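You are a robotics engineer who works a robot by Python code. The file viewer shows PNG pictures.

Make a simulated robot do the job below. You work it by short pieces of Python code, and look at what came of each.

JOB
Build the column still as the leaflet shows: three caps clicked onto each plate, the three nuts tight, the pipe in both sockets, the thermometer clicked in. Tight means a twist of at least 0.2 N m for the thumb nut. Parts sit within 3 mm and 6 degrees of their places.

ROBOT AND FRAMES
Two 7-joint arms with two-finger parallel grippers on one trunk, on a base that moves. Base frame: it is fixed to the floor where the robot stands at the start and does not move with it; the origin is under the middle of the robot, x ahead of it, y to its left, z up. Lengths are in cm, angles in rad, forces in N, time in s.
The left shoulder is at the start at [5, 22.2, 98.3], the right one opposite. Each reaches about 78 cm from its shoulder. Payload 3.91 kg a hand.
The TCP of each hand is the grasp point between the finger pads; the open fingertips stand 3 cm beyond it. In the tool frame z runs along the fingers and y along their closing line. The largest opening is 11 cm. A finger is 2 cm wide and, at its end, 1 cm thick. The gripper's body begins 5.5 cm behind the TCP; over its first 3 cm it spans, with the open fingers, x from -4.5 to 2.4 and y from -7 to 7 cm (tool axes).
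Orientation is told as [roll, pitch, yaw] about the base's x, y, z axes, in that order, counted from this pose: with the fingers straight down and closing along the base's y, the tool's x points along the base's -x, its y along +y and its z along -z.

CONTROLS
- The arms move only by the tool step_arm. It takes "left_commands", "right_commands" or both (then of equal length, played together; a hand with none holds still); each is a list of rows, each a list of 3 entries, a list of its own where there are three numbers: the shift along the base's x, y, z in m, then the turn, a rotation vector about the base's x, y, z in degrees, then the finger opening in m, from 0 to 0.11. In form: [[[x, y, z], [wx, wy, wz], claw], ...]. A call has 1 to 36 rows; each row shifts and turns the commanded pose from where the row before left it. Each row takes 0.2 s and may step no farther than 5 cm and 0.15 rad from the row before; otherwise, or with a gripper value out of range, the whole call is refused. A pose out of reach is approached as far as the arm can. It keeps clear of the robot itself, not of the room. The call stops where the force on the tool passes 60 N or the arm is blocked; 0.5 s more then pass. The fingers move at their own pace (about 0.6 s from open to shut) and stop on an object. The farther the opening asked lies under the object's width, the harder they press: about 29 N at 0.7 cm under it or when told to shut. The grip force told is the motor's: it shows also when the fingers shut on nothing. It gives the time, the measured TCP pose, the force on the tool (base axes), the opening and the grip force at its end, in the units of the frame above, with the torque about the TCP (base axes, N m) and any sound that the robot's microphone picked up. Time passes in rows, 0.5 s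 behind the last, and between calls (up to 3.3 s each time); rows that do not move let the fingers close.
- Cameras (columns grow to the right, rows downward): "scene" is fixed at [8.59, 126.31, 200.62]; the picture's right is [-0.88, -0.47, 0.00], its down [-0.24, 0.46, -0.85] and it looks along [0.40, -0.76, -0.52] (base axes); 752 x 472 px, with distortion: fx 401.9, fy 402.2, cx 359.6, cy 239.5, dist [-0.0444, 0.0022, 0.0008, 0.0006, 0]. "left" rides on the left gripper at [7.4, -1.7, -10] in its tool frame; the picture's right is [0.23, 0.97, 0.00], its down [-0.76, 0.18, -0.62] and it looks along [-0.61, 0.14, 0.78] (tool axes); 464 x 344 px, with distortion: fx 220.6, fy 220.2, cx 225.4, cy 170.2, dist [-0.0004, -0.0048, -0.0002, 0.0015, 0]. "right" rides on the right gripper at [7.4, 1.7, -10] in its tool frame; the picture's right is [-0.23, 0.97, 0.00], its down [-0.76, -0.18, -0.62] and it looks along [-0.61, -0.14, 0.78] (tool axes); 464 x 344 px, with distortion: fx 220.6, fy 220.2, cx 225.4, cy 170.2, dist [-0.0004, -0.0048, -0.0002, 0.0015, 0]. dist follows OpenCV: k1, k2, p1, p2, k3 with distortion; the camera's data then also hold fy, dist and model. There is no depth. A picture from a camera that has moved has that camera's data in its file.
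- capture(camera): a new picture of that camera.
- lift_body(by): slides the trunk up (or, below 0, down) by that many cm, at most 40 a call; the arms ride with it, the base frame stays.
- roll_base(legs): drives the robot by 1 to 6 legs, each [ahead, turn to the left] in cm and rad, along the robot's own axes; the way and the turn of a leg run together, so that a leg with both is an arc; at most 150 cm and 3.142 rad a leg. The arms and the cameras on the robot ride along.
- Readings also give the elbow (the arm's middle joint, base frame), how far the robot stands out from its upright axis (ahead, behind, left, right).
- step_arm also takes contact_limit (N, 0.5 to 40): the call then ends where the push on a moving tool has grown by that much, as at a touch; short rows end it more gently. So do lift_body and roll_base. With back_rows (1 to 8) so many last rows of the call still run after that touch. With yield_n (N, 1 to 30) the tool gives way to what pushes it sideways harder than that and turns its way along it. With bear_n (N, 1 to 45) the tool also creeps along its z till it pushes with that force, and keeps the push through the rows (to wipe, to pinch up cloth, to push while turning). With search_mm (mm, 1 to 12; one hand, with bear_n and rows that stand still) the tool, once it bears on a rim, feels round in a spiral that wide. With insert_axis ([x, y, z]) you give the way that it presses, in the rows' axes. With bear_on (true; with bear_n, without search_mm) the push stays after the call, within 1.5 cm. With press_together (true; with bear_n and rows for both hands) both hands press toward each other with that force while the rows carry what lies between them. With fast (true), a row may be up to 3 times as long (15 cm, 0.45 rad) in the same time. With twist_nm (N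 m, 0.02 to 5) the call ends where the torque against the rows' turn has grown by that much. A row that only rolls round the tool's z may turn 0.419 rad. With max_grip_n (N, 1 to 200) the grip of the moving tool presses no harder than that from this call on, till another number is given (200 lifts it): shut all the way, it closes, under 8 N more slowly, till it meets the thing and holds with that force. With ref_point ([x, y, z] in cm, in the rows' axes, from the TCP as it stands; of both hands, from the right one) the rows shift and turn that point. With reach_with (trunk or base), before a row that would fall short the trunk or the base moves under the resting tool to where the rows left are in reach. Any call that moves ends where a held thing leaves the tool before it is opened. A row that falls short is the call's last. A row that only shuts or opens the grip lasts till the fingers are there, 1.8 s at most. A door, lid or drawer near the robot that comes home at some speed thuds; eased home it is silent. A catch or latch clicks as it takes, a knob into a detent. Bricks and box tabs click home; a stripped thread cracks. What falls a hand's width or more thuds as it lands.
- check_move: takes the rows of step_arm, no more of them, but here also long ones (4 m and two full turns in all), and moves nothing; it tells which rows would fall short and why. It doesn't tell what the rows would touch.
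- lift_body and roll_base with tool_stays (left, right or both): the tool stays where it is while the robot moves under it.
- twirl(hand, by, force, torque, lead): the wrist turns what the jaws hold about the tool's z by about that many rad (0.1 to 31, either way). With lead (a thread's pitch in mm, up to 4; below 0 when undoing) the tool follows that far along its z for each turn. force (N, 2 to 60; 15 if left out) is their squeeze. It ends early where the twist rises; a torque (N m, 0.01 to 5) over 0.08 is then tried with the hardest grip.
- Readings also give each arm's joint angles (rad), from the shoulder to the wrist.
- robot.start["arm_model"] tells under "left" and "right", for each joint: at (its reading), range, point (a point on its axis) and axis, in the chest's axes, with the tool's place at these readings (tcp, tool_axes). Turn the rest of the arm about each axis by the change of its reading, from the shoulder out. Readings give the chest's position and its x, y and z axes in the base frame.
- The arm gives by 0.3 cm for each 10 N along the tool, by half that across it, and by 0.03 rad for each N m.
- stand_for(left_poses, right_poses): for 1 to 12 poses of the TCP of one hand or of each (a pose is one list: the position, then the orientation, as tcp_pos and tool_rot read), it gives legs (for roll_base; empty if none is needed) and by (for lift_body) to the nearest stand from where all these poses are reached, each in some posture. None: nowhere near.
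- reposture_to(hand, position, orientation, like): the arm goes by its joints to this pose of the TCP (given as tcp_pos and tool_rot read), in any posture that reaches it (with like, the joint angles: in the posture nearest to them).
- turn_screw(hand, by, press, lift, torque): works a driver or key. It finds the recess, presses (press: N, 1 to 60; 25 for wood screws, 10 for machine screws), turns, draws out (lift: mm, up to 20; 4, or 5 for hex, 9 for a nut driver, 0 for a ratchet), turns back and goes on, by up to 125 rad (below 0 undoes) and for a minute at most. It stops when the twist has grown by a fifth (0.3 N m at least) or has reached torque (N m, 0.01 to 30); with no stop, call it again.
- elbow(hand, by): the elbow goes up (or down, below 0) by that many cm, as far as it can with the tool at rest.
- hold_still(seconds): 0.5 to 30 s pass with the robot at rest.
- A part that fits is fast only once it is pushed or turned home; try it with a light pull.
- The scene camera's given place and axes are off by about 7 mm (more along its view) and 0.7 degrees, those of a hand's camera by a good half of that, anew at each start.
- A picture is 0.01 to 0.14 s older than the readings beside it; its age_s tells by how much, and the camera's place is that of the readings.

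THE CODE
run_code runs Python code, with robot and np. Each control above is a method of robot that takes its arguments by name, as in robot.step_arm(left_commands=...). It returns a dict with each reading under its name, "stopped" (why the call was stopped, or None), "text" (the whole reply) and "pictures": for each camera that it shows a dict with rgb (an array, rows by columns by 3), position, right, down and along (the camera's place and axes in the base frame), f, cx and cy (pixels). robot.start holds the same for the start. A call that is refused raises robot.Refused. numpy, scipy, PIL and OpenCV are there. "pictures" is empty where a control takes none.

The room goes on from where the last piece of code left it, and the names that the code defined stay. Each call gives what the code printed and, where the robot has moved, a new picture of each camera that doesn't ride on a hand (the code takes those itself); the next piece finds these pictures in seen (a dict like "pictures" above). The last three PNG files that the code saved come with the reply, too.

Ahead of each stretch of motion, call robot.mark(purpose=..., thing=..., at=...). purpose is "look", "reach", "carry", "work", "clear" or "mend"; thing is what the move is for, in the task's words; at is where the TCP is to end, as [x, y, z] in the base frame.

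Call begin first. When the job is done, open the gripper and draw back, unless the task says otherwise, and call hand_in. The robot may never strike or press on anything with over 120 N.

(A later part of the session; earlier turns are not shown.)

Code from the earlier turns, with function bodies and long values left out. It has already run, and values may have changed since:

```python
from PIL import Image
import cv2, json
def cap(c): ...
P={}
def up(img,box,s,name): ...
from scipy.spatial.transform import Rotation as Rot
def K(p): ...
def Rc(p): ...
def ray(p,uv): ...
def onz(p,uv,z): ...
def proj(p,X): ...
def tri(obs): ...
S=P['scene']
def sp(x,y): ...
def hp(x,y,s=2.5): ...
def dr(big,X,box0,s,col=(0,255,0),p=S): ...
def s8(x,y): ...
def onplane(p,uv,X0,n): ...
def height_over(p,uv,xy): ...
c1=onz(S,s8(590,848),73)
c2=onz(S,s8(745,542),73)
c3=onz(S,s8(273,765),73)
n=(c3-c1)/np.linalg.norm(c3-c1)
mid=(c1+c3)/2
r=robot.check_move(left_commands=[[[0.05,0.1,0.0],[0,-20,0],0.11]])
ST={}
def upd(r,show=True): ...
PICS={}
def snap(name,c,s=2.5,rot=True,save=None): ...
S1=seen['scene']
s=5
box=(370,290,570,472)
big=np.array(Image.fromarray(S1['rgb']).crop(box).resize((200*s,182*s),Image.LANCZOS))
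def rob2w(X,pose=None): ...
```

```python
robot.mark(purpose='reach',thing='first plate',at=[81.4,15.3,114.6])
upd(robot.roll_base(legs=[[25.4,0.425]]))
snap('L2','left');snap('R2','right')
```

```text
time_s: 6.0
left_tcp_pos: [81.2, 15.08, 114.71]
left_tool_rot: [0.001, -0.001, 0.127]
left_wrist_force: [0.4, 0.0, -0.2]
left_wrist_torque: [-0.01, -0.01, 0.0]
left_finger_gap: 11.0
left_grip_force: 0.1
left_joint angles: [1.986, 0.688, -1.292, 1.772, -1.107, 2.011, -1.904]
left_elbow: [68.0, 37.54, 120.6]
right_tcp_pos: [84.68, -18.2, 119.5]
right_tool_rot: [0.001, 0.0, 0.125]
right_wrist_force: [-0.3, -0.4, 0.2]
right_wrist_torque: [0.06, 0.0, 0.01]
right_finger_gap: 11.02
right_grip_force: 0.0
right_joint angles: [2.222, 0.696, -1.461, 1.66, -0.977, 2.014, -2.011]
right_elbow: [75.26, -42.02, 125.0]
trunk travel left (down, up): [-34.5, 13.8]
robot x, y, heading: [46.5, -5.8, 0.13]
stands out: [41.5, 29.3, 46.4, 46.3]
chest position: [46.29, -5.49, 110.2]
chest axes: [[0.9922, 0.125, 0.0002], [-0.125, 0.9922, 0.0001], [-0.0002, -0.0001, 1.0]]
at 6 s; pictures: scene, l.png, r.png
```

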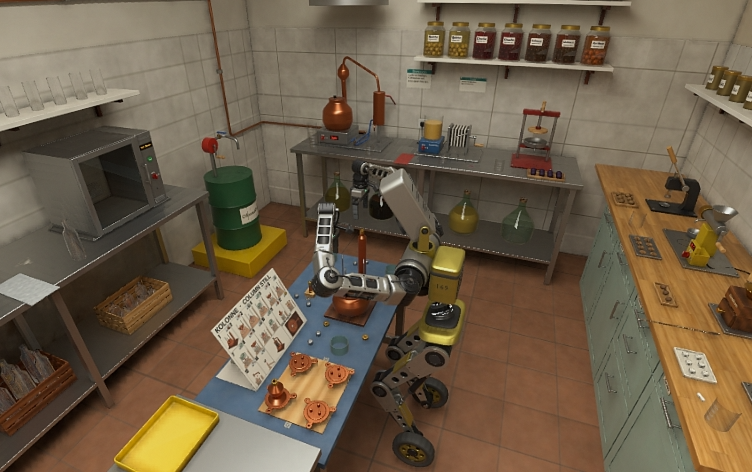

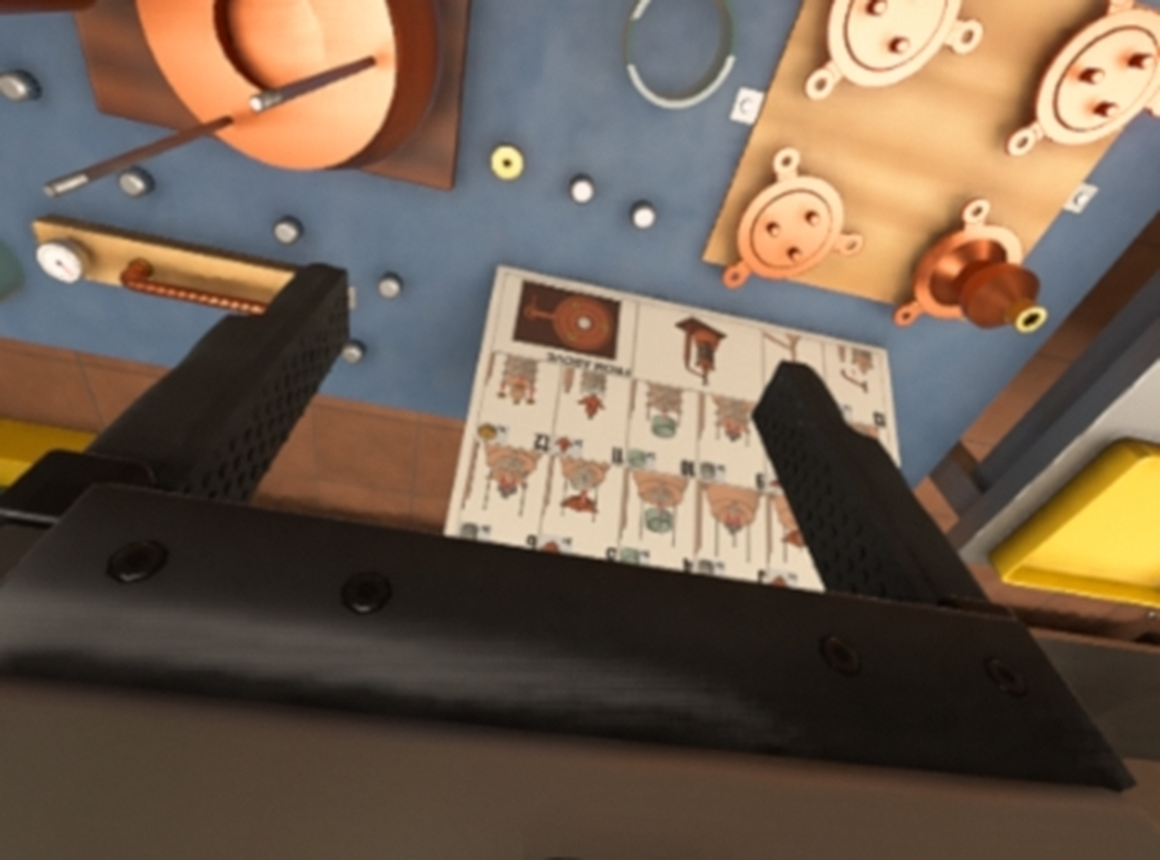

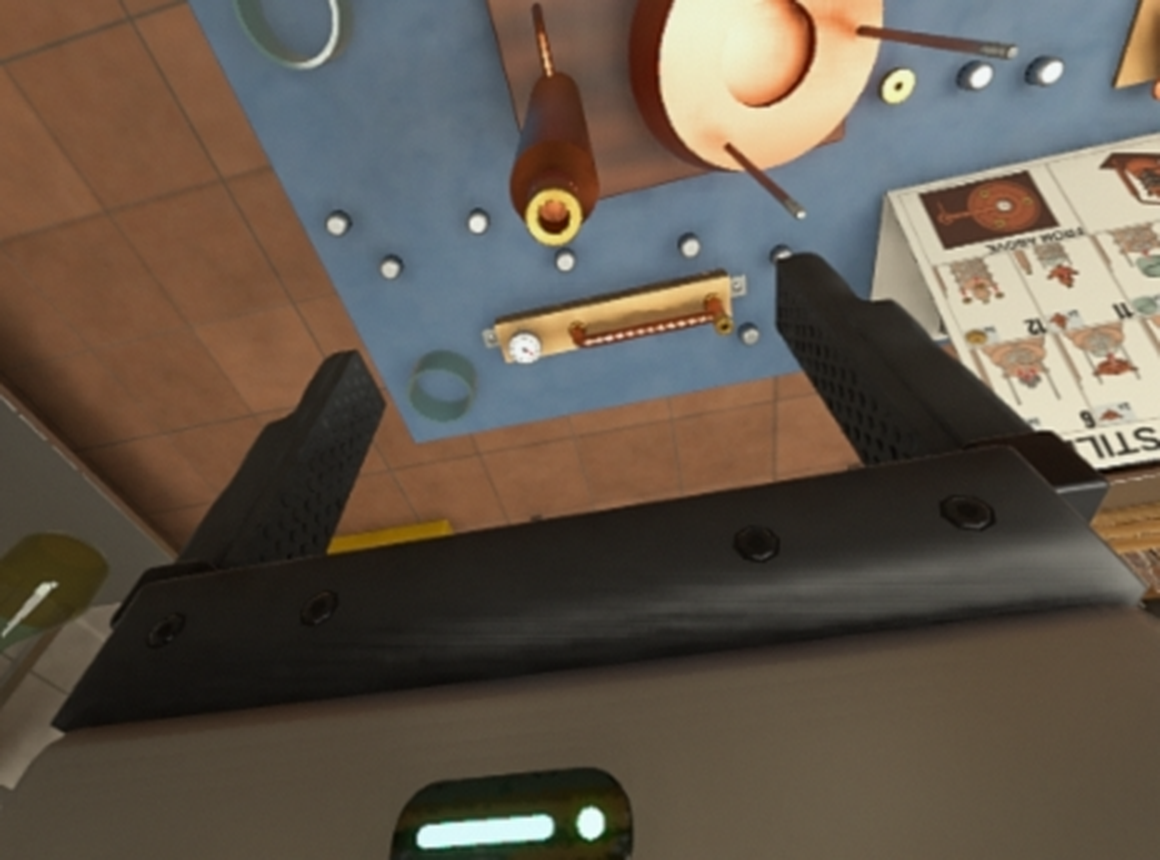

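```python
BL,_=tri([(PICS['L1'],hp(1079,369)),(PICS['L2'],hp(886,352))]);BR,e=tri([(PICS['L1'],hp(692,427)),(PICS['L2'],hp(499,267)),(PICS['R2'],hp(887,193))])
print(BL,BR,e)
tdir=(BL-BR);W=np.linalg.norm(tdir);tdir/=W;nd=np.array([tdir[1],-tdir[0],0]);updir=nd*np.sin(np.radians(30))+np.array([0,0,np.cos(np.radians(30))])
def rect(p,O,ex,ey,w,h,ppc):
    gx,gy=np.meshgrid(np.arange(int(w*ppc))/ppc,np.arange(int(h*ppc))/ppc)
    X=O+gx[...,None]*ex+gy[...,None]*ey
    uv=proj(p,X.reshape(-1,3)).reshape(*gx.shape,2).astype(np.float32)
    return cv2.remap(p['rgb'],uv[...,0],uv[...,1],cv2.INTER_CUBIC)
def leaf(n,f): Image.fromarray(rect(PICS[n],BL+updir*31+tdir,-tdir,-updir,44,32,28)).save(f)
leaf('L1','a.png');leaf('L2','b.png');leaf('R2','c.png')
```

```text
[91.08046699 56.13450002 72.73942458] [97.06991227 13.87155674 71.30331919] [0.6578377821289064, 0.06874541748620601, 0.7228503215149009]
at 6 s; pictures: a.png, b.png, c.png
```

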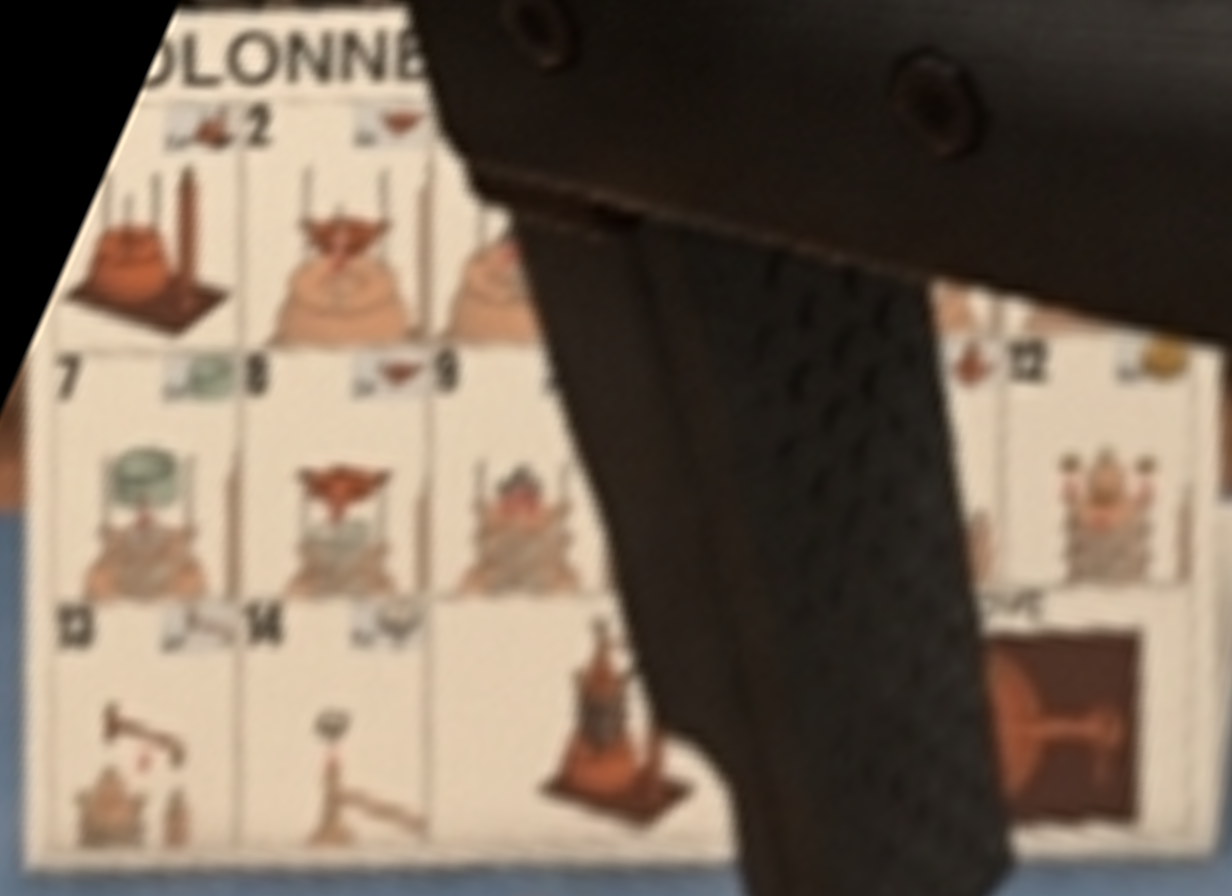

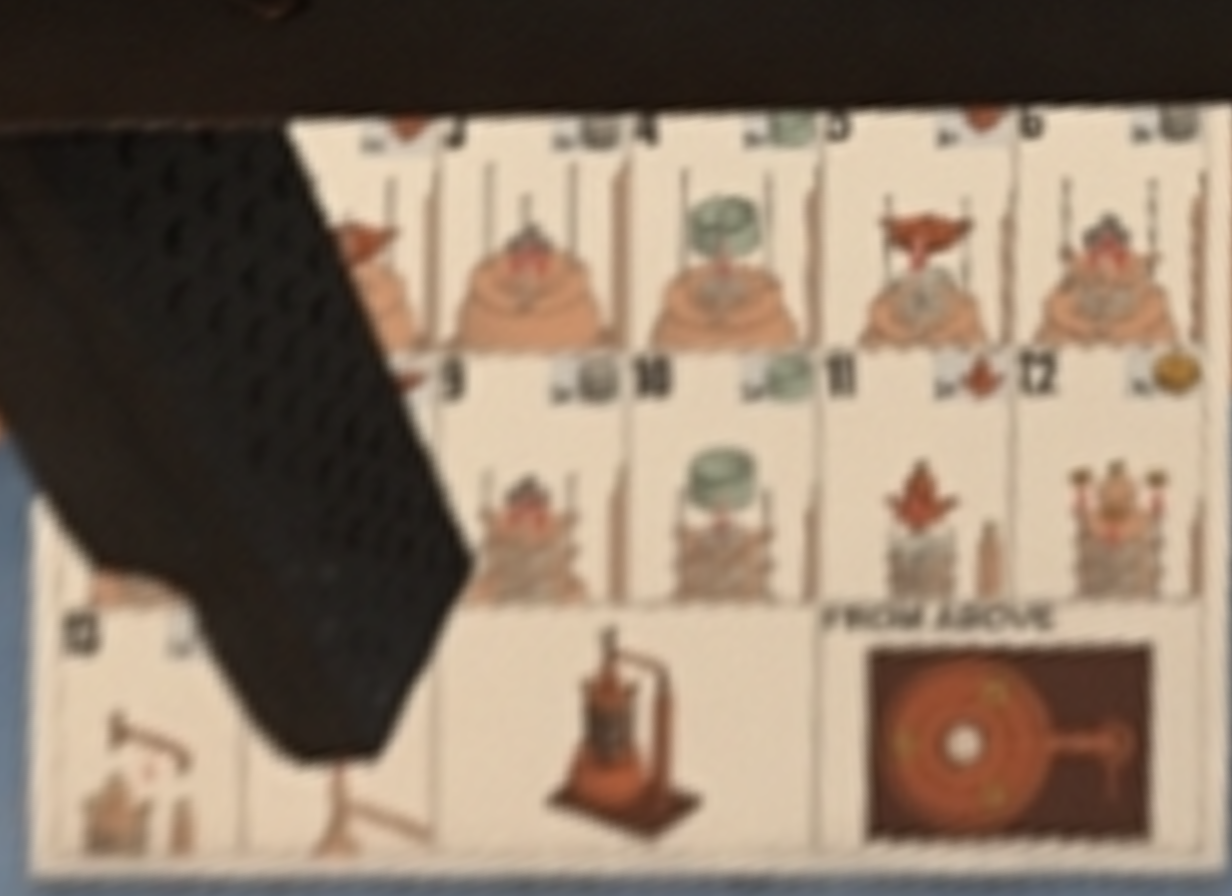

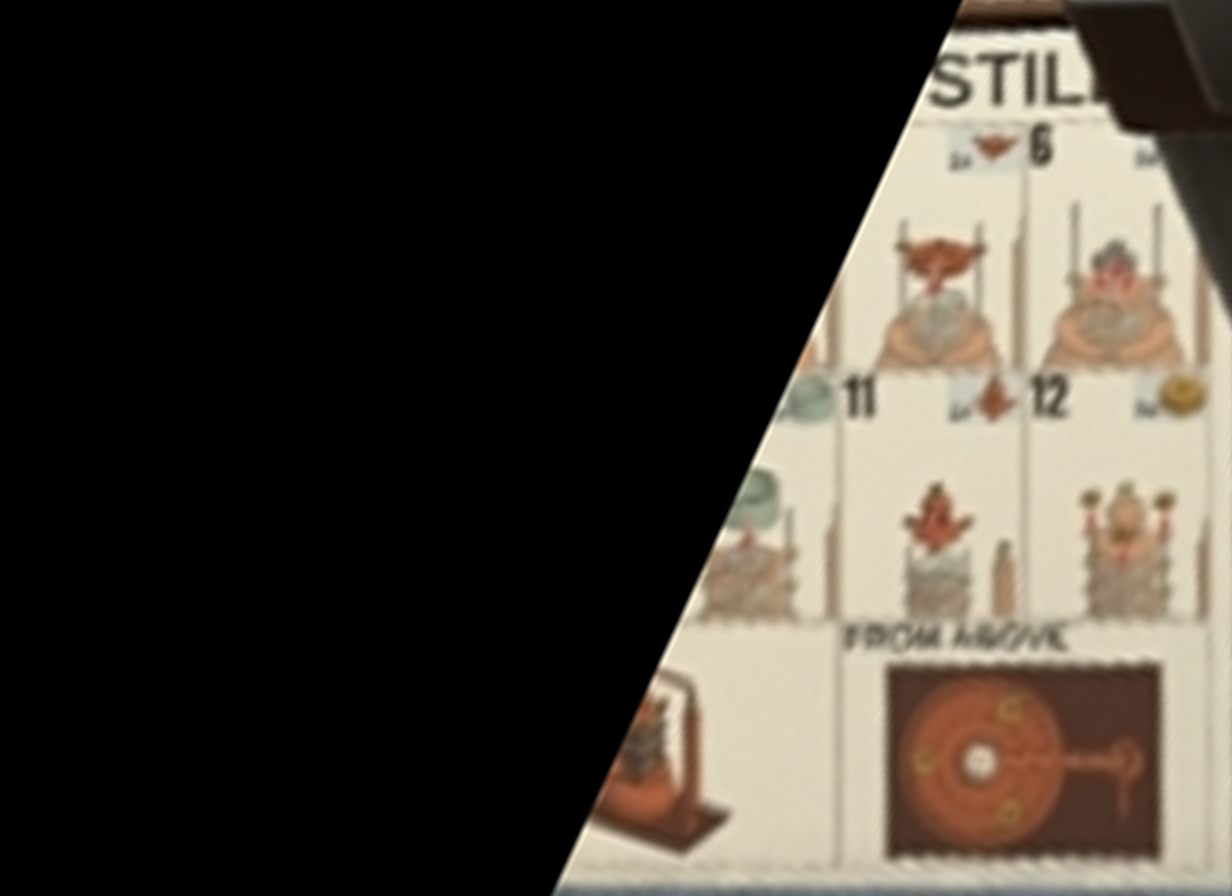

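```python
R0=np.diag([-1.,1,-1])
def Rt(rpy): return Rot.from_euler('xyz',rpy).as_matrix()@R0
def rpy_of(R): return Rot.from_matrix(R@R0.T).as_euler('xyz')
for n,c in (('L0','left'),('R0','right')):
    PICS[n]=P[c];P[c]['tcp']=np.array(robot.start[c+'_tcp_pos']);P[c]['rot']=np.array(robot.start[c+'_tool_rot']);P[c]['cam']=c
PICS['S0']=S
for n in ['L0','L1','L2','R0','R1','R2']:
    p=PICS[n];R=Rt(p['rot']);print(n,(R.T@(p['position']-p['tcp'])).round(3),(R.T@Rc(p)).T.round(4).ravel())
r=robot.capture(camera='left');print(r.keys(),r['text'],r['pictures']['left']['position'],PICS['L2']['position'])
print(np.abs(r['pictures']['left']['rgb'].astype(float)-PICS['L2']['rgb']).mean())
AM=robot.start['arm_model']
def fk(h,q,chest=None):
    m=AM[h];R=np.eye(3);t=np.zeros(3);pts=[]
    for i in range(7):
        a=np.array(m['axis'][i]);p=np.array(m['point'][i]);pts.append(R@p+t)
        Ri=Rot.from_rotvec(a/np.linalg.norm(a)*(q[i]-m['at'][i])).as_matrix()
        t=R@(p-Ri@p)+t;R=R@Ri
    tcp=R@np.array(m['tcp'])+t;Rtool=R@np.array(m['tool_axes']).T
    cp,cR=chest or (np.array(ST['chest position']),np.array(ST['chest axes']).T)
    return cR@tcp+cp,cR@Rtool,np.array(pts)@cR.T+cp
for h in('left','right'):
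    a,b,c=fk(h,ST[h+'_joint angles']);print(a,rpy_of(b),c[3],ST[h+'_tcp_pos'],ST[h+'_elbow'])
```

```text
L0 [  7.195  -1.658 -10.012] [ 2.273e-01  9.738e-01  9.000e-04 -7.630e-01  1.786e-01 -6.212e-01
 -6.051e-01  1.405e-01  7.837e-01]
L1 [ 7.274 -1.669 -9.956] [ 0.2298  0.9733 -0.0014 -0.7612  0.1789 -0.6234 -0.6065  0.1442  0.782 ]
L2 [ 7.366 -1.7   -9.989] [ 0.2274  0.9737  0.0014 -0.7609  0.1787 -0.6239 -0.6078  0.1408  0.7815]
R0 [  7.378   1.627 -10.013] [-2.288e-01  9.736e-01 -9.000e-04 -7.619e-01 -1.796e-01 -6.224e-01
 -6.060e-01 -1.417e-01  7.828e-01]
R1 [  7.481   1.722 -10.139] [-2.257e-01  9.742e-01  2.000e-04 -7.609e-01 -1.761e-01 -6.244e-01
 -6.084e-01 -1.411e-01  7.811e-01]
R2 [ 7.414  1.728 -9.848] [-2.266e-01  9.739e-01 -1.000e-04 -7.612e-01 -1.772e-01 -6.239e-01
 -6.076e-01 -1.413e-01  7.815e-01]
dict_keys(['stopped', 'text', 'taken', 'pictures']) taken [ 74.1   12.45 124.69] [ 74.1   12.45 124.69]
1.2402557805399625
[ 81.06307414  15.00463373 114.54545296] [ 5.80210001e-04 -3.72313588e-05  1.27058372e-01] [ 68.05485665  37.20206669 120.48200193] [81.2, 15.08, 114.71] [68.0, 37.54, 120.6]
[ 84.59902578 -18.17847086 119.39030858] [ 0.00117106 -0.00116377  0.12558984] [ 75.12075384 -41.95235597 124.99130795] [84.68, -18.2, 119.5] [75.26, -42.02, 125.0]
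at 6 s; pictures: none, as the robot has not moved
```

```python
for n in ['L0','L1','L2','R0','R1','R2']:
    p=PICS[n];print(n,p['position'],p['right'][2],p['down'][2],p['along'][2],p['tcp'],p['rot'])
for a,b in(('L0','R0'),('L1','R1'),('L2','R2')):
    print(np.linalg.norm(PICS[a]['position']-PICS[b]['position']),np.linalg.norm(PICS[a]['tcp']-PICS[b]['tcp']),(Rc(PICS[a]).T@(PICS[b]['position']-PICS[a]['position'])).round(3))
```

```text
L0 [ 29.87  14.34 112.58] -0.0016 0.6235 -0.7819 [ 37.09  16.02 102.59] [ 0.    -0.003  0.003]
L1 [ 54.12   1.58 124.59] 0.0002 0.624 -0.7815 [ 61.57   1.02 114.64] [-0.001 -0.001 -0.299]
L2 [ 74.1   12.45 124.69] -0.0007 0.6248 -0.7808 [ 81.2   15.08 114.71] [ 0.001 -0.001  0.127]
R0 [ 29.13 -15.72 117.46] 0.0023 0.6237 -0.7817 [ 36.53 -17.33 107.46] [ 0.001 -0.002  0.001]
R1 [ 44.67 -26.79 129.49] 0.0015 0.6233 -0.782 [ 51.3  -30.63 119.34] [ 0.002  0.001 -0.301]
R2 [ 77.11 -17.42 129.35] 0.0011 0.6237 -0.7816 [ 84.68 -18.2  119.5 ] [0.001 0.    0.125]
30.462527800561794 33.70835208075292 [-29.089  -2.958  -8.542]
30.301310202695856 33.6048419130339 [-28.941  -2.821  -8.527]
30.380793274699066 33.80255759554298 [-29.045  -3.038  -8.372]
at 6 s; pictures: none, as the robot has not moved
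```

```python
def T(*o):
    X,e=tri([(PICS[n],hp(x,y) if n[0]!='S' else (x,y)) for n,x,y in o]);return X.round(2),np.round(e,2)
def s8b(x,y): return (250+x/8-0.5,325+y/8-0.5)
print('A lugs',T(('L1',932,222),('L2',819,84),('S0',*s8b(622,316))),T(('L1',1063,138),('L2',965,36),('S0',*s8b(643,486))),T(('L1',962,92),('L0',667,476),('S0',*s8b(816,374))))
print('C lugs',T(('L1',920,283),('L2',786,160),('S0',*s8b(524,290))),T(('L1',1008,313),('L2',851,243),('S0',*s8b(346,394))),T(('L1',902,370),('L2',734,275),('S0',*s8b(343,232))))
print('B lugs',T(('L1',1152,183),('L2',1022,141),('S0',*s8b(458,602))),onz(S,s8b(664,674),74.3),onz(S,s8b(471,805),74.3))
print('dome',T(('L1',1130,246),('L2',977,211),('S0',*s8b(354,570))),T(('L1',1086,343),('L2',906,315)),T(('L2',1030,318),('S0',*s8b(194,449))))
print('nut3',T(('L1',681,362),('L2',507,162),('R1',1101,207),('R2',898,86)))
print('cap1',T(('L1',745,358),('L2',581,191),('R2',979,77)),'cap2',T(('L1',803,356),('L2',644,216),('R2',1050,72)))
print('cap5',T(('L2',285,232),('R2',689,246),('R1',1024,354)),'cap6',T(('L2',132,184),('R2',565,261),('L1',430,465)))
print('cap4',T(('L2',352,353),('R2',750,335),('L1',596,517)),'cap3',T(('L2',390,287),('L1',614,467)))
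print('cap7',T(('L2',11,88),('R2',477,223),('R1',751,417)),'cap8',T(('R2',391,268),('R1',688,466)),'cap9',T(('R2',336,224),('R1',647,454)))
print('thermo',T(('L2',58,263),('R2',524,348)),'rodtops',T(('L2',255,104),('R2',1012,52),('L1',611,522)),T(('L2',48,191),('R2',801,214),('R1',1110,459)))
print('cond',height_over(PICS['R2'],hp(553,217),(85.0,-17.2)),T(('R2',553,217),('S0',*s8(575,78))))
print('glassC',onz(PICS['R2'],hp(442,387),73),'glassB',onz(PICS['R1'],hp(608,350),73),'glassA',onz(PICS['L1'],hp(797,244),73))
```

```text
A lugs (array([72.72, 33.35, 73.99]), array([0.28, 0.15, 0.26])) (array([66.31, 41.77, 74.01]), array([0.33, 0.19, 0.23])) (array([62.43, 32.11, 74.5 ]), array([0.15, 0.46, 0.59]))
C lugs (array([78.34, 34.14, 73.98]), array([0.53, 0.14, 0.54])) (array([82.27, 43.93, 74.08]), array([0.43, 0.17, 0.43])) (array([88.61, 35.41, 74.11]), array([0.35, 0.27, 0.44]))
B lugs (array([70.35, 51.42, 74.14]), array([0.3 , 0.1 , 0.21])) [59.73317425 50.38468103 74.3       ] [63.73367419 59.92107023 74.3       ]
dome (array([75.87, 52.31, 74.25]), array([0.4 , 0.12, 0.5 ])) (array([86.25, 53.04, 74.97]), array([0.02, 0.02])) (array([80.7 , 55.88, 83.4 ]), array([0.12, 0.12]))
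nut3 (array([87.36, 11.88, 71.74]), array([0.59, 0.04, 0.19, 0.4 ]))
cap1 (array([87.27, 18.91, 71.98]), array([0.49, 0.03, 0.48])) cap2 (array([87.45, 25.27, 71.82]), array([0.55, 0.09, 0.51]))
cap5 (array([95.95, -4.01, 79.8 ]), array([0.87, 4.05, 3.72])) cap6 (array([100.3 , -19.24,  72.58]), array([0.24, 0.7 , 0.54]))
cap4 (array([111.66,   1.5 ,  72.25]), array([0.17, 0.76, 0.67])) cap3 (array([101.78,   4.46,  73.58]), array([0.16, 0.16]))
cap7 (array([ 95.28, -28.08,  72.27]), array([0.53, 0.39, 0.28])) cap8 (array([ 98.47, -38.23,  72.8 ]), array([0., 0.])) cap9 (array([ 93.19, -42.15,  73.26]), array([0.06, 0.06]))
thermo (array([109.04, -25.21,  74.89]), array([0.5, 0.5])) rodtops (array([ 81.56,   2.41, 100.09]), array([0.11, 0.42, 0.41])) (array([87.9 , -6.06, 99.81]), array([0.36, 0.25, 0.14]))
cond [ 84.74777329 -18.70231835 105.17123891] (array([ 84.18, -18.6 , 107.02]), array([0.02, 0.02]))
glassC [113.99036817 -36.46104769  73.        ] glassB [ 76.16700504 -39.18795238  73.        ] glassA [74.59421262 22.19872236 73.        ]
at 6 s; pictures: none, as the robot has not moved
```

```python
from scipy.spatial.transform import Slerp
from scipy.optimize import least_squares
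D=np.radians
NOM={}
for c,ns in (('left',['L0','L1','L2']),('right',['R0','R1','R2'])):
    sg=1 if c=='left' else -1
    Rm=Rot.from_matrix([Rt(PICS[n]['rot']).T@Rc(PICS[n]) for n in ns]).mean().as_matrix()
    NOM[c]=(np.array([7.4,-1.7*sg,-10.]),Rm)
# the two mounts mirror each other: average them
M=np.diag([1,-1,1.]);F=np.diag([-1,1,1.])
Rm=Rot.from_matrix([NOM['left'][1],M@NOM['right'][1]@F]).mean().as_matrix()
NOM['left']=(NOM['left'][0],Rm);NOM['right']=(NOM['right'][0],M@Rm@F)
def fuse(p):
    t,Rm=NOM[p['cam']];R1=Rt(p['rot']);R2=Rot.from_matrix(Rc(p)).as_matrix()@Rm.T
    R=Rot.from_matrix([R1,R2]).mean().as_matrix()
    p['R']=R;p['T']=(p['tcp']+p['position']-R@t)/2
    return p
for n in ['L0','L1','L2','R0','R1','R2']: fuse(PICS[n])
_snap=snap
def snap(name,c,s=2.5,save=None):
    p=_snap(name,c,s=s,save=save)
    if c!='scene': fuse(p);p['gap']=ST[c+'_finger_gap']
    return p
def pose(h):
    p=snap('_'+h,h,save=False);return p['T'].copy(),p['R'].copy()
def O(yaw,tilt=0,roll=0):
    # yaw in degrees; tilt>0 swings the fingers toward the tool's forward (-x) side
    return Rot.from_euler('z',D(yaw)).as_matrix()@Rot.from_euler('y',-D(tilt)).as_matrix()@Rot.from_euler('x',D(roll)).as_matrix()@R0
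GAP={'left':11.,'right':11.}
def dense(start,wps,rad=6.,vl=4.,vr=0.12):
    Ps=[start[0]]+[np.array(w[0],float) for w in wps];Rs=[start[1]];Gs=[start[2]]
    for w in wps:
        Rs.append(Rs[-1] if len(w)<2 or w[1] is None else w[1]);Gs.append(Gs[-1] if len(w)<3 or w[2] is None else w[2])
    rv=[np.zeros(3)]
    for a,b in zip(Rs[:-1],Rs[1:]): rv.append(rv[-1]+Rot.from_matrix(b@a.T).as_rotvec())
    V=np.array([np.r_[p,float(i),g] for i,(p,g) in enumerate(zip(Ps,Gs))])
    pts=[V[0]]
    for i in range(1,len(V)-1):
        la=max(np.linalg.norm(V[i,:3]-V[i-1,:3]),1e-6);lb=max(np.linalg.norm(V[i+1,:3]-V[i,:3]),1e-6)
        a=V[i]+(V[i-1]-V[i])*min(rad/la,0.5 if i>1 else 0.7);b=V[i]+(V[i+1]-V[i])*min(rad/lb,0.5 if i<len(V)-2 else 0.7)
        pts+=list(np.linspace(pts[-1],a,30)[1:])
        for t in np.linspace(0,1,20)[1:]: pts.append((1-t)**2*a+2*t*(1-t)*V[i]+t*t*b)
    pts+=list(np.linspace(pts[-1],V[-1],30)[1:]);pts=np.array(pts)
    sl=Slerp(np.arange(len(Rs)),Rot.from_matrix(Rs));RR=sl(np.clip(pts[:,3],0,len(Rs)-1))
    cost=np.maximum(np.linalg.norm(np.diff(pts[:,:3],axis=0),axis=1)/vl,(RR[1:]*RR[:-1].inv()).magnitude()/vr)+1e-9
    return pts,sl,np.r_[0,np.cumsum(cost)],len(Rs)-1
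def sample(dn,n,e=None):
    pts,sl,s,m=dn
    e=e or max(1,min(3,n//3));w=np.minimum(1,np.minimum(np.arange(1,n+1),np.arange(n,0,-1))/(e+0.5));u=np.r_[0,np.cumsum(w)]/w.sum()*s[-1]
    V=np.array([np.interp(u,s,pts[:,k]) for k in range(5)]).T
    return V[:,:3],sl(np.clip(V[:,3],0,m)),V[:,4]
def rows_of(Pp,RR,G):
    return [[((Pp[i+1]-Pp[i])/100).tolist(),np.degrees((RR[i+1]*RR[i].inv()).as_rotvec()).tolist(),float(np.clip(G[i+1]/100,0,0.11))] for i in range(len(G)-1)]
def plan(left=None,right=None,rad=6.,vl=4.,vr=0.12,n=None):
    dn={}
    for h,w in(('left',left),('right',right)):
        if w is not None: dn[h]=dense((*pose(h),GAP[h]),w,rad,vl,vr)
    L=max(d[2][-1] for d in dn.values());n=n or max(1,int(np.ceil(L+min(2.6,L*0.6))))
    tr={h:sample(d,n) for h,d in dn.items()}
    return {h+'_commands':rows_of(*t) for h,t in tr.items()},tr
def brief(r,hs=('left','right')):
    print('t',r.get('time_s'),'stopped:',r['stopped'])
    for h in hs: print(' ',h,r[h+'_tcp_pos'],np.degrees(r[h+'_tool_rot']).round(1),'F',r[h+'_wrist_force'],'M',r[h+'_wrist_torque'],'gap',r[h+'_finger_gap'],'grip',r[h+'_grip_force'],'elb',r[h+'_elbow'],'q',r[h+'_joint angles'])
    known=('time_s','left_','right_','trunk travel','robot x','stands out','chest ')
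    for l in r['text'].split('\n'):
        if not l.startswith(known) or 'mean' in l: print('  >',l)
    print('  chest',r['chest position'])
def go(left=None,right=None,rad=6.,vl=4.,vr=0.12,n=None,check=False,**kw):
    cm,tr=plan(left,right,rad,vl,vr,n)
    N=len(next(iter(cm.values())))
    if check: print(N,'rows:',robot.check_move(**{k:v[:36] for k,v in cm.items()})['text']);return tr
    for a in range(0,N,36):
        r=upd(robot.step_arm(**{k:v[a:a+36] for k,v in cm.items()},**kw),False)
        if r['stopped']: break
    for h in tr: GAP[h]=float(tr[h][2][-1])
    brief(r,tuple(tr));return r
tr=go(left=[([82.3,34,104],O(-10)),([82.6,37.6,88],O(-22.6))],right=[([77.5,-25,119],O(78,30))],check=True)
```

```text
14 rows: left hand would fall short: row 11, 12, 13, 14 (row 11: joint 7 at its end (1 is at the shoulder); short by 0.9 cm and 0.017 rad; another posture of the arm reaches the last pose; with reach_with the robot looks for a place from which the rows are in reach)
at 6 s; pictures: scene
```

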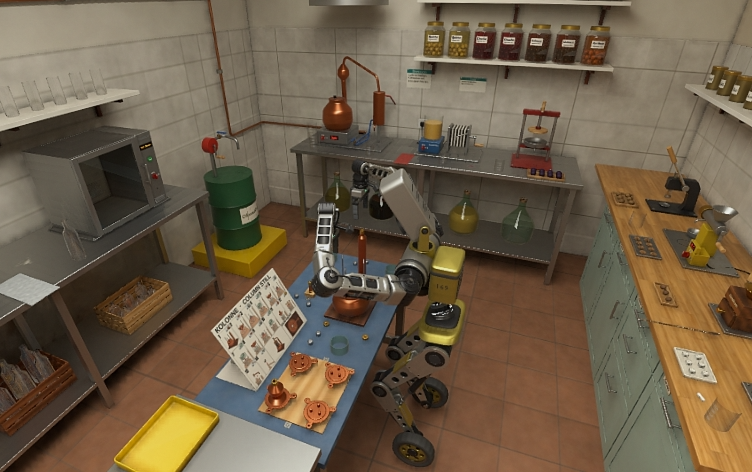

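```python
def view(p,box,s):
    return np.array(Image.fromarray(p['rgb']).crop(box).resize((int((box[2]-box[0])*s),int((box[3]-box[1])*s)),Image.LANCZOS))
snap('S2','scene',save=False)
outs=[]
for sn,hn in(('S0','R0'),('S2','R2'),('S1','R1')):
    p=PICS[sn];T0,Rr=PICS[hn]['T'],PICS[hn]['R']
    c=proj(p,T0+Rr@[0,0,-9])[0].round().astype(int);box=(c[0]-28,c[1]-40,c[0]+28,c[1]+40)
    b=view(p,box,7);b=(255*(b/255.)**0.6).astype(np.uint8);b2=b.copy()
    for z in(3,-5.5,-8.5,-13.5,-19):
        dr(b2,[T0+Rr@[x,0,z] for x in(-4.5,2.4)],box[:2],7,(0,255,0),p)
    dr(b2,[T0+Rr@[0,0,z] for z in(3,-19)],box[:2],7,(255,0,0),p)
    outs.append(np.vstack([b,b2]))
Image.fromarray(np.hstack(outs)).save('a.png')
# own camera: edges of the body in the tool frame
def toolcam(c):
    t,Rm=NOM[c];p=dict(P[c]);p.update(position=t,right=Rm[:,0],down=Rm[:,1],along=Rm[:,2]);return p
tc=toolcam('left')
for uv in[(95,485),(560,545),(1020,620)]: print('front edge',onz(tc,hp(*uv),-5.5).round(2))
for uv in[(5,675),(560,735),(1130,787)]: print('back edge at x=2.4',onplane(tc,hp(*uv),[2.4,0,0],[1,0,0]).round(2))
for uv in[(348,268),(349,335),(310,265),(783,362),(752,412),(812,366)]: print('tips',onz(tc,hp(*uv),3).round(2))
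```

```text
front edge [ 1.84 -5.94 -5.5 ]
front edge [ 2.04 -0.51 -5.5 ]
front edge [ 1.91  6.35 -5.5 ]
back edge at x=2.4 [ 2.4  -4.98 -7.91]
back edge at x=2.4 [ 2.4  -0.58 -7.91]
back edge at x=2.4 [ 2.4   5.52 -7.88]
tips [ 0.96 -5.67  3.  ]
tips [-0.95 -5.66  3.  ]
tips [ 0.83 -6.57  3.  ]
tips [0.9  5.98 3.  ]
tips [-0.89  5.9   3.  ]
tips [0.97 6.82 3.  ]
at 6 s; pictures: a.png
```

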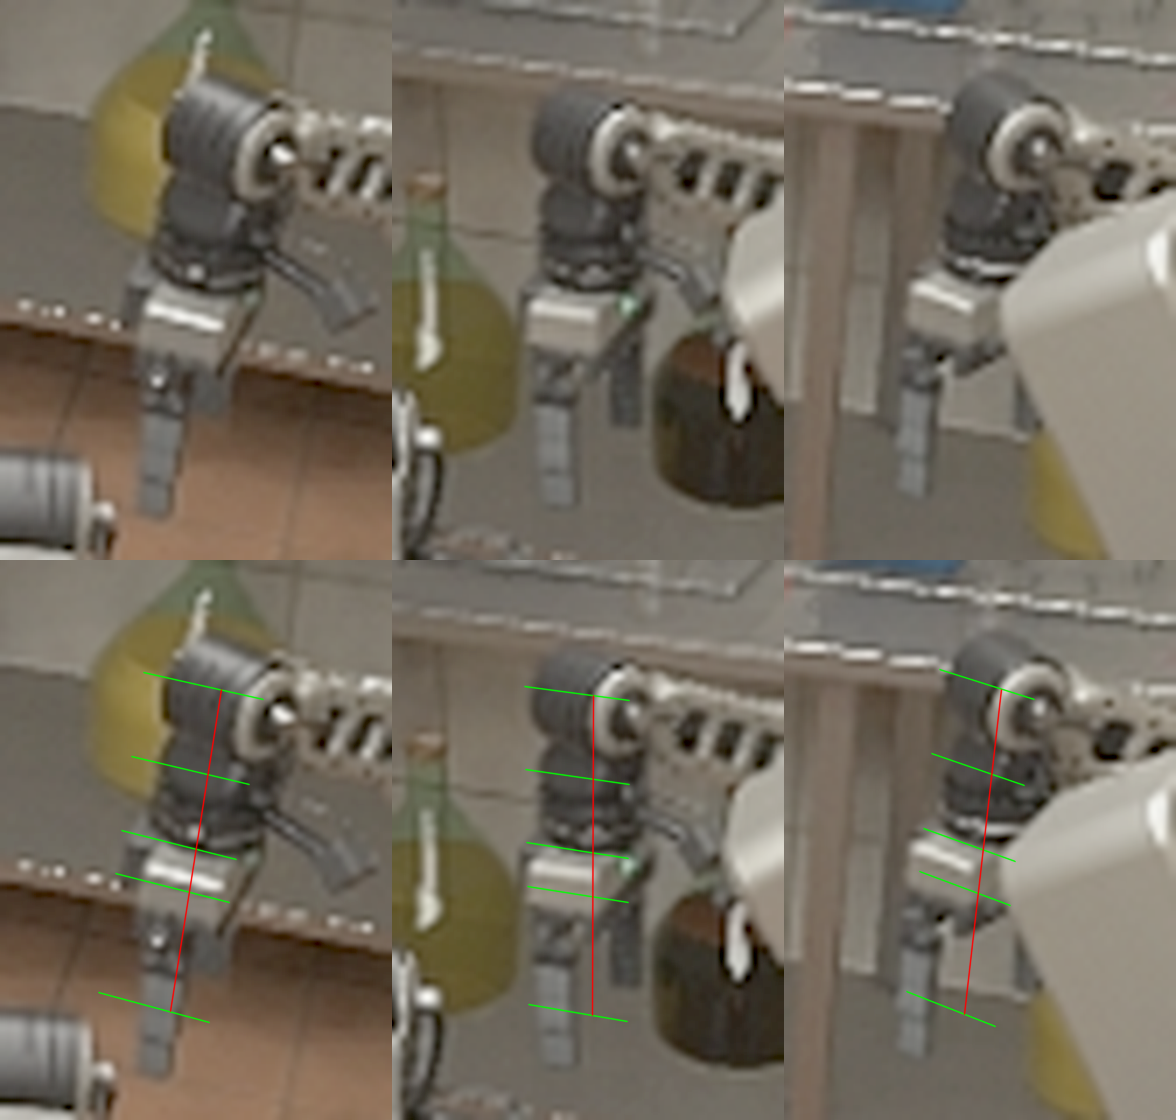

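```python
L=[([82.5,35,100],O(70)),([83.0,38.2,85],O(97.4))];Rr=[([77,-24,116.5],O(76,30))]
go(left=L,right=Rr,check=True,vr=0.13)
```

```text
15 rows: every row is in reach
at 6 s; pictures: scene
```

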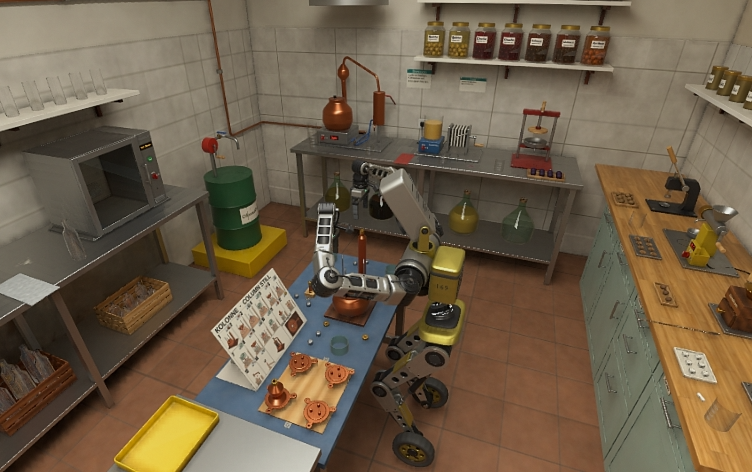

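```python
robot.mark(purpose='reach',thing='first plate',at=[83.0,38.2,85])
go(left=L,right=Rr,vr=0.13)
snap('L3','left');snap('R3','right');snap('S3','scene',save=False)
print(pose('left')[0],pose('right')[0])
```

```text
t 10.1 stopped: None
  left [82.81, 38.25, 84.98] [ 0.   0.  97.6] F [1.0, -1.2, 0.2] M [0.01, -0.01, -0.01] gap 11.0 grip 0.0 elb [55.78, 46.04, 110.33] q [1.674, 1.262, -1.887, 1.752, -1.58, 1.351, -1.079]
  right [76.99, -23.87, 116.55] [ -0.1 -29.8  76. ] F [-0.4, -0.2, -0.6] M [0.01, -0.02, 0.03] gap 11.02 grip 0.0 elb [72.26, -50.39, 110.02] q [1.47, 1.07, -0.408, 2.14, -0.935, 1.929, -3.009]
  > left joints allow a turn about the tool's z of: [1.92, -4.014]
  > right joints allow a turn about the tool's z of: [6.283, 0.0]
  chest [46.37, -5.36, 109.75]
[82.88199537 38.29894676 85.01816373] [ 76.95500064 -23.92794403 116.59353782]
at 10 s; pictures: scene, l.png, r.png
```

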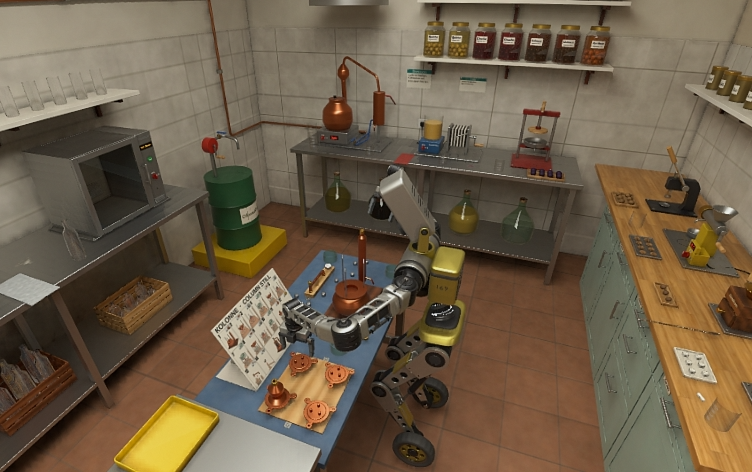

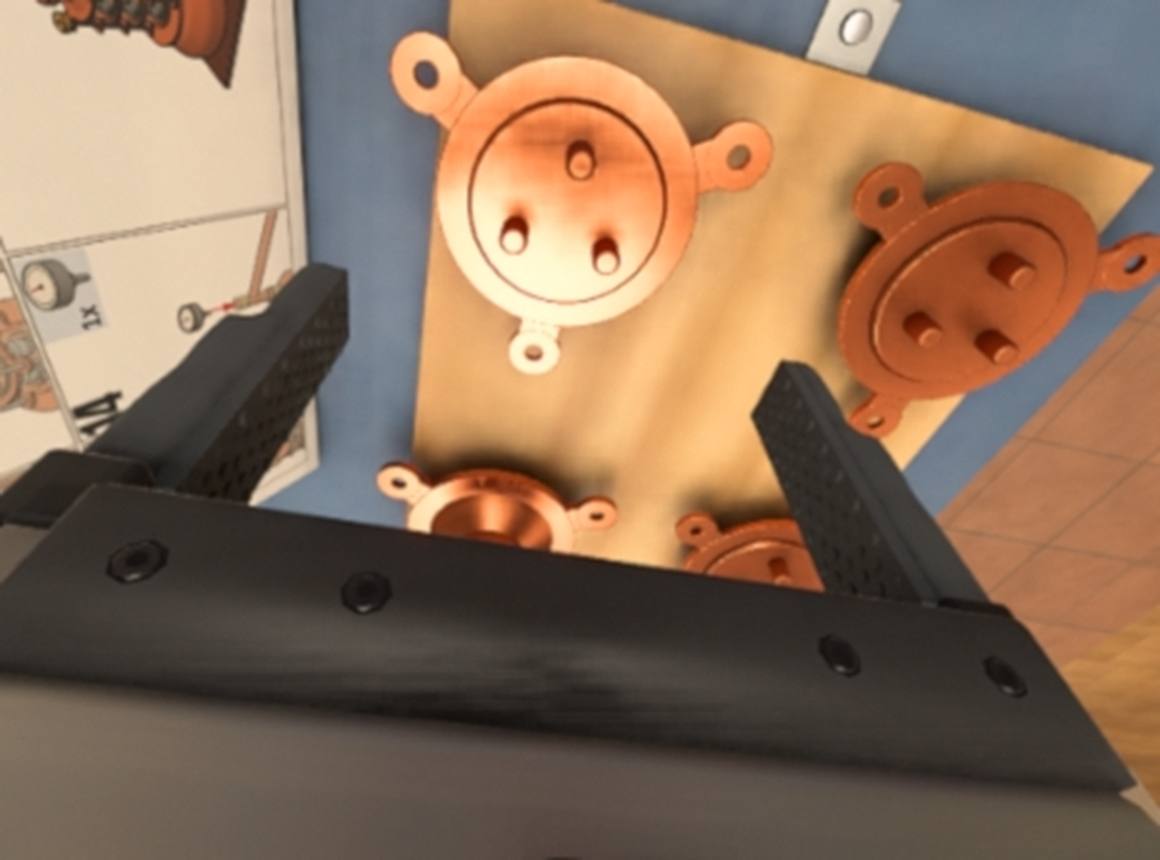

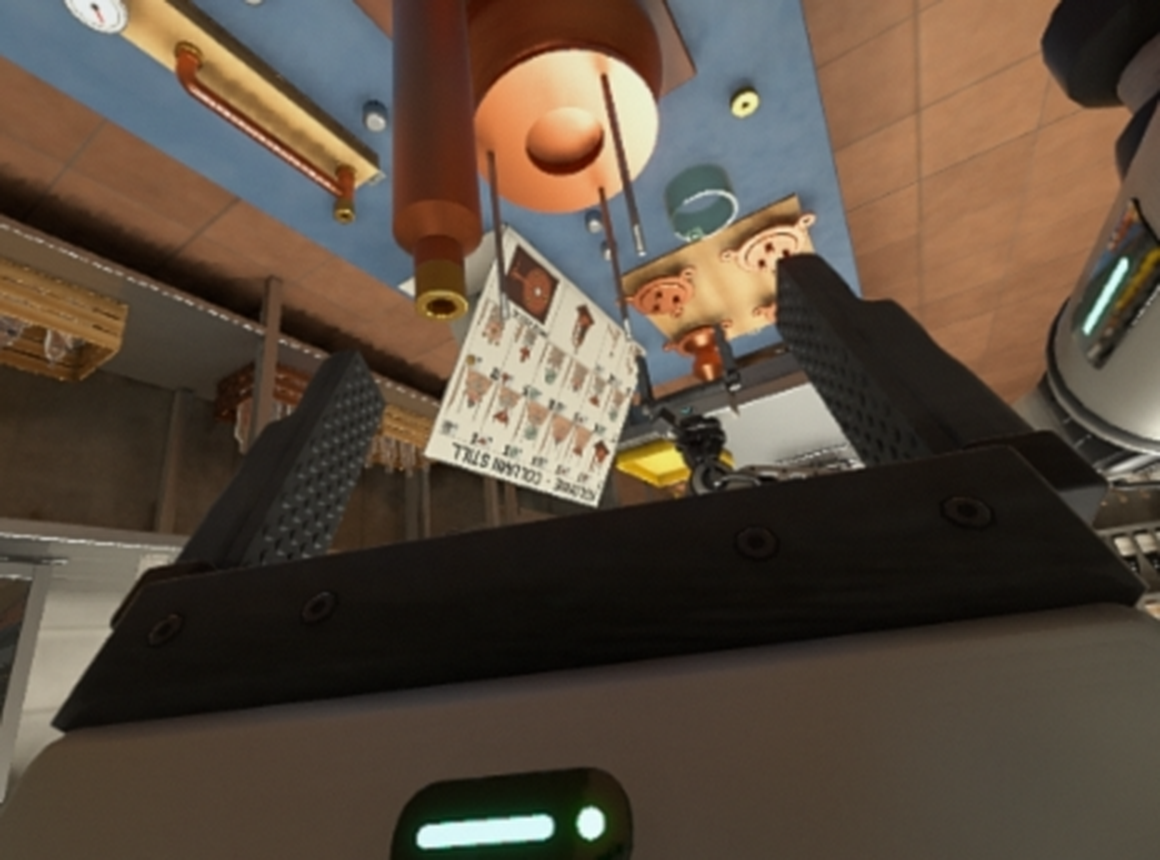

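```python
from scipy.ndimage import map_coordinates, gaussian_filter1d
MNT={c:(NOM[c][0].copy(),NOM[c][1].copy()) for c in NOM}
SC=[np.zeros(3),np.zeros(3)]
DP={}
def cam(n,mnt=None):
    p=PICS[n] if isinstance(n,str) else n;q=dict(p)
    if p.get('cam','scene')=='scene':
        R=Rot.from_rotvec(SC[1]).as_matrix()@Rot.from_matrix(Rc(p)).as_matrix();q['position']=p['position']+SC[0]
    else:
        t,Rm=(mnt or MNT)[p['cam']];d=DP.get(n,np.zeros(6)) if isinstance(n,str) else np.zeros(6)
        Rr=Rot.from_rotvec(d[3:]).as_matrix()@p['R'];R=Rr@Rm;q['position']=p['T']+d[:3]+Rr@t
    q['right'],q['down'],q['along']=R.T
    return q
def tcam(n):
    p=PICS[n];q=dict(p);t,Rm=MNT[p['cam']];q['position']=t;q['right'],q['down'],q['along']=Rm.T;return q
def circ(q,c,r,w=0.3,arc=(0,360),fixr=False,it=3,N=72,sgn=0):
    c=np.array(c,float);img=q['rgb'].astype(float)
    a=D(np.linspace(arc[0],arc[1],N,endpoint=False));u=np.c_[np.cos(a),np.sin(a),0*a]
    for k in range(it):
        rs=r+np.linspace(-w,w,41);X=c+u[:,None,:]*rs[None,:,None]
        uv=proj(q,X.reshape(-1,3)).reshape(N,41,2)
        ok=(uv[...,0].min(1)>1)&(uv[...,1].min(1)>1)&(uv[...,0].max(1)<img.shape[1]-2)&(uv[...,1].max(1)<img.shape[0]-2)
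        I=np.stack([map_coordinates(img[...,j],[uv[...,1],uv[...,0]],order=3,mode='nearest') for j in range(3)],-1)
        G=gaussian_filter1d(I,1.5,axis=1,order=1,mode='nearest');g=np.linalg.norm(G,axis=2) if not sgn else np.maximum(sgn*G.sum(2),0)
        j=g[:,2:-2].argmax(1)+2;i=np.arange(N);den=g[i,j-1]-2*g[i,j]+g[i,j+1]
        off=np.clip(0.5*(g[i,j-1]-g[i,j+1])/np.where(np.abs(den)<1e-9,-1e-9,den),-1,1);re=rs[j]+off*(rs[1]-rs[0])
        ok&=(j>2)&(j<38);E=(c+u*re[:,None])[ok][:,:2];wt=np.sqrt(np.minimum(g[i,j][ok]/np.median(g[i,j][ok]),1.2))
        f=lambda x:(np.linalg.norm(E-x[:2],axis=1)-(r if fixr else x[2]))*wt
        s=least_squares(f,[c[0],c[1],r],loss='cauchy',f_scale=0.03);c[:2]=s.x[:2]
        if not fixr:r=s.x[2]
        w=max(w*0.7,0.12)
    return c,r,float(np.median(np.abs(s.fun))),proj(q,c)[0]
def top(q,c,half,ppc,marks=()):
    c=np.array(c,float);im=rect(q,c+[half,half,0],np.array([0,-1.,0]),np.array([-1.,0,0]),2*half,2*half,ppc)
    for m in marks:
        cc,r=m[0],m[1];ctr=((c[1]+half-cc[1])*ppc,(c[0]+half-cc[0])*ppc)
        cv2.circle(im,(int(ctr[0]*16),int(ctr[1]*16)),int(r*ppc*16),m[2] if len(m)>2 else (0,255,0),1,cv2.LINE_AA,4)
    return im
def sv(im,f='a.png'): Image.fromarray(im).save(f)
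q=cam('L3');mk=[]
for uv in[(427,74),(738,157),(534,352)]:
    c0=onz(q,hp(*uv),74.05)
    a=circ(q,c0,0.36,0.2);b=circ(q,c0,1.0,0.25);print(a,b);mk+=[a[:2],b[:2]]
c0=np.mean([m[0] for m in mk],0)
for r in(4.4,3.35):
    a=circ(q,c0,r,0.4);print(a);mk.append(a[:2])
sv(top(q,c0,8,60,mk))
sv(view(q,(145,0,325,160),6),'b.png')
```

```text
(array([88.97083999, 34.80553014, 74.05      ]), np.float64(0.39963171292704175), 0.0037652933062100862, array([169.99356532,  29.47601223])) (array([88.9566705, 34.8038526, 74.05     ]), np.float64(1.1167359117229814), 0.008906626200305197, array([170.17138798,  29.52556005]))
(array([78.21819486, 33.39289375, 74.05      ]), np.float64(0.4145948382763196), 0.006102298980746681, array([294.99206657,  62.63496161])) (array([78.17264539, 33.39563056, 74.05      ]), np.float64(1.1574314198030593), 0.021448984111876096, array([295.42648828,  62.86589504]))
(array([82.38533261, 43.40380585, 74.05      ]), np.float64(0.3971970263742701), 0.004294728173398741, array([212.99713709, 140.63365298])) (array([82.37300694, 43.41901029, 74.05      ]), np.float64(1.090427430370367), 0.023725515091406225, array([213.05897862, 140.7798813 ]))
(array([83.18955793, 37.19812882, 74.05      ]), np.float64(4.76661334881872), 0.011823717747062258, array([226.31893331,  83.77817766]))
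(array([83.2016341 , 37.16539511, 74.05      ]), np.float64(3.613281199842744), 0.02756718847753168, array([226.32337675,  83.39164782]))
at 10 s; pictures: a.png, b.png
```

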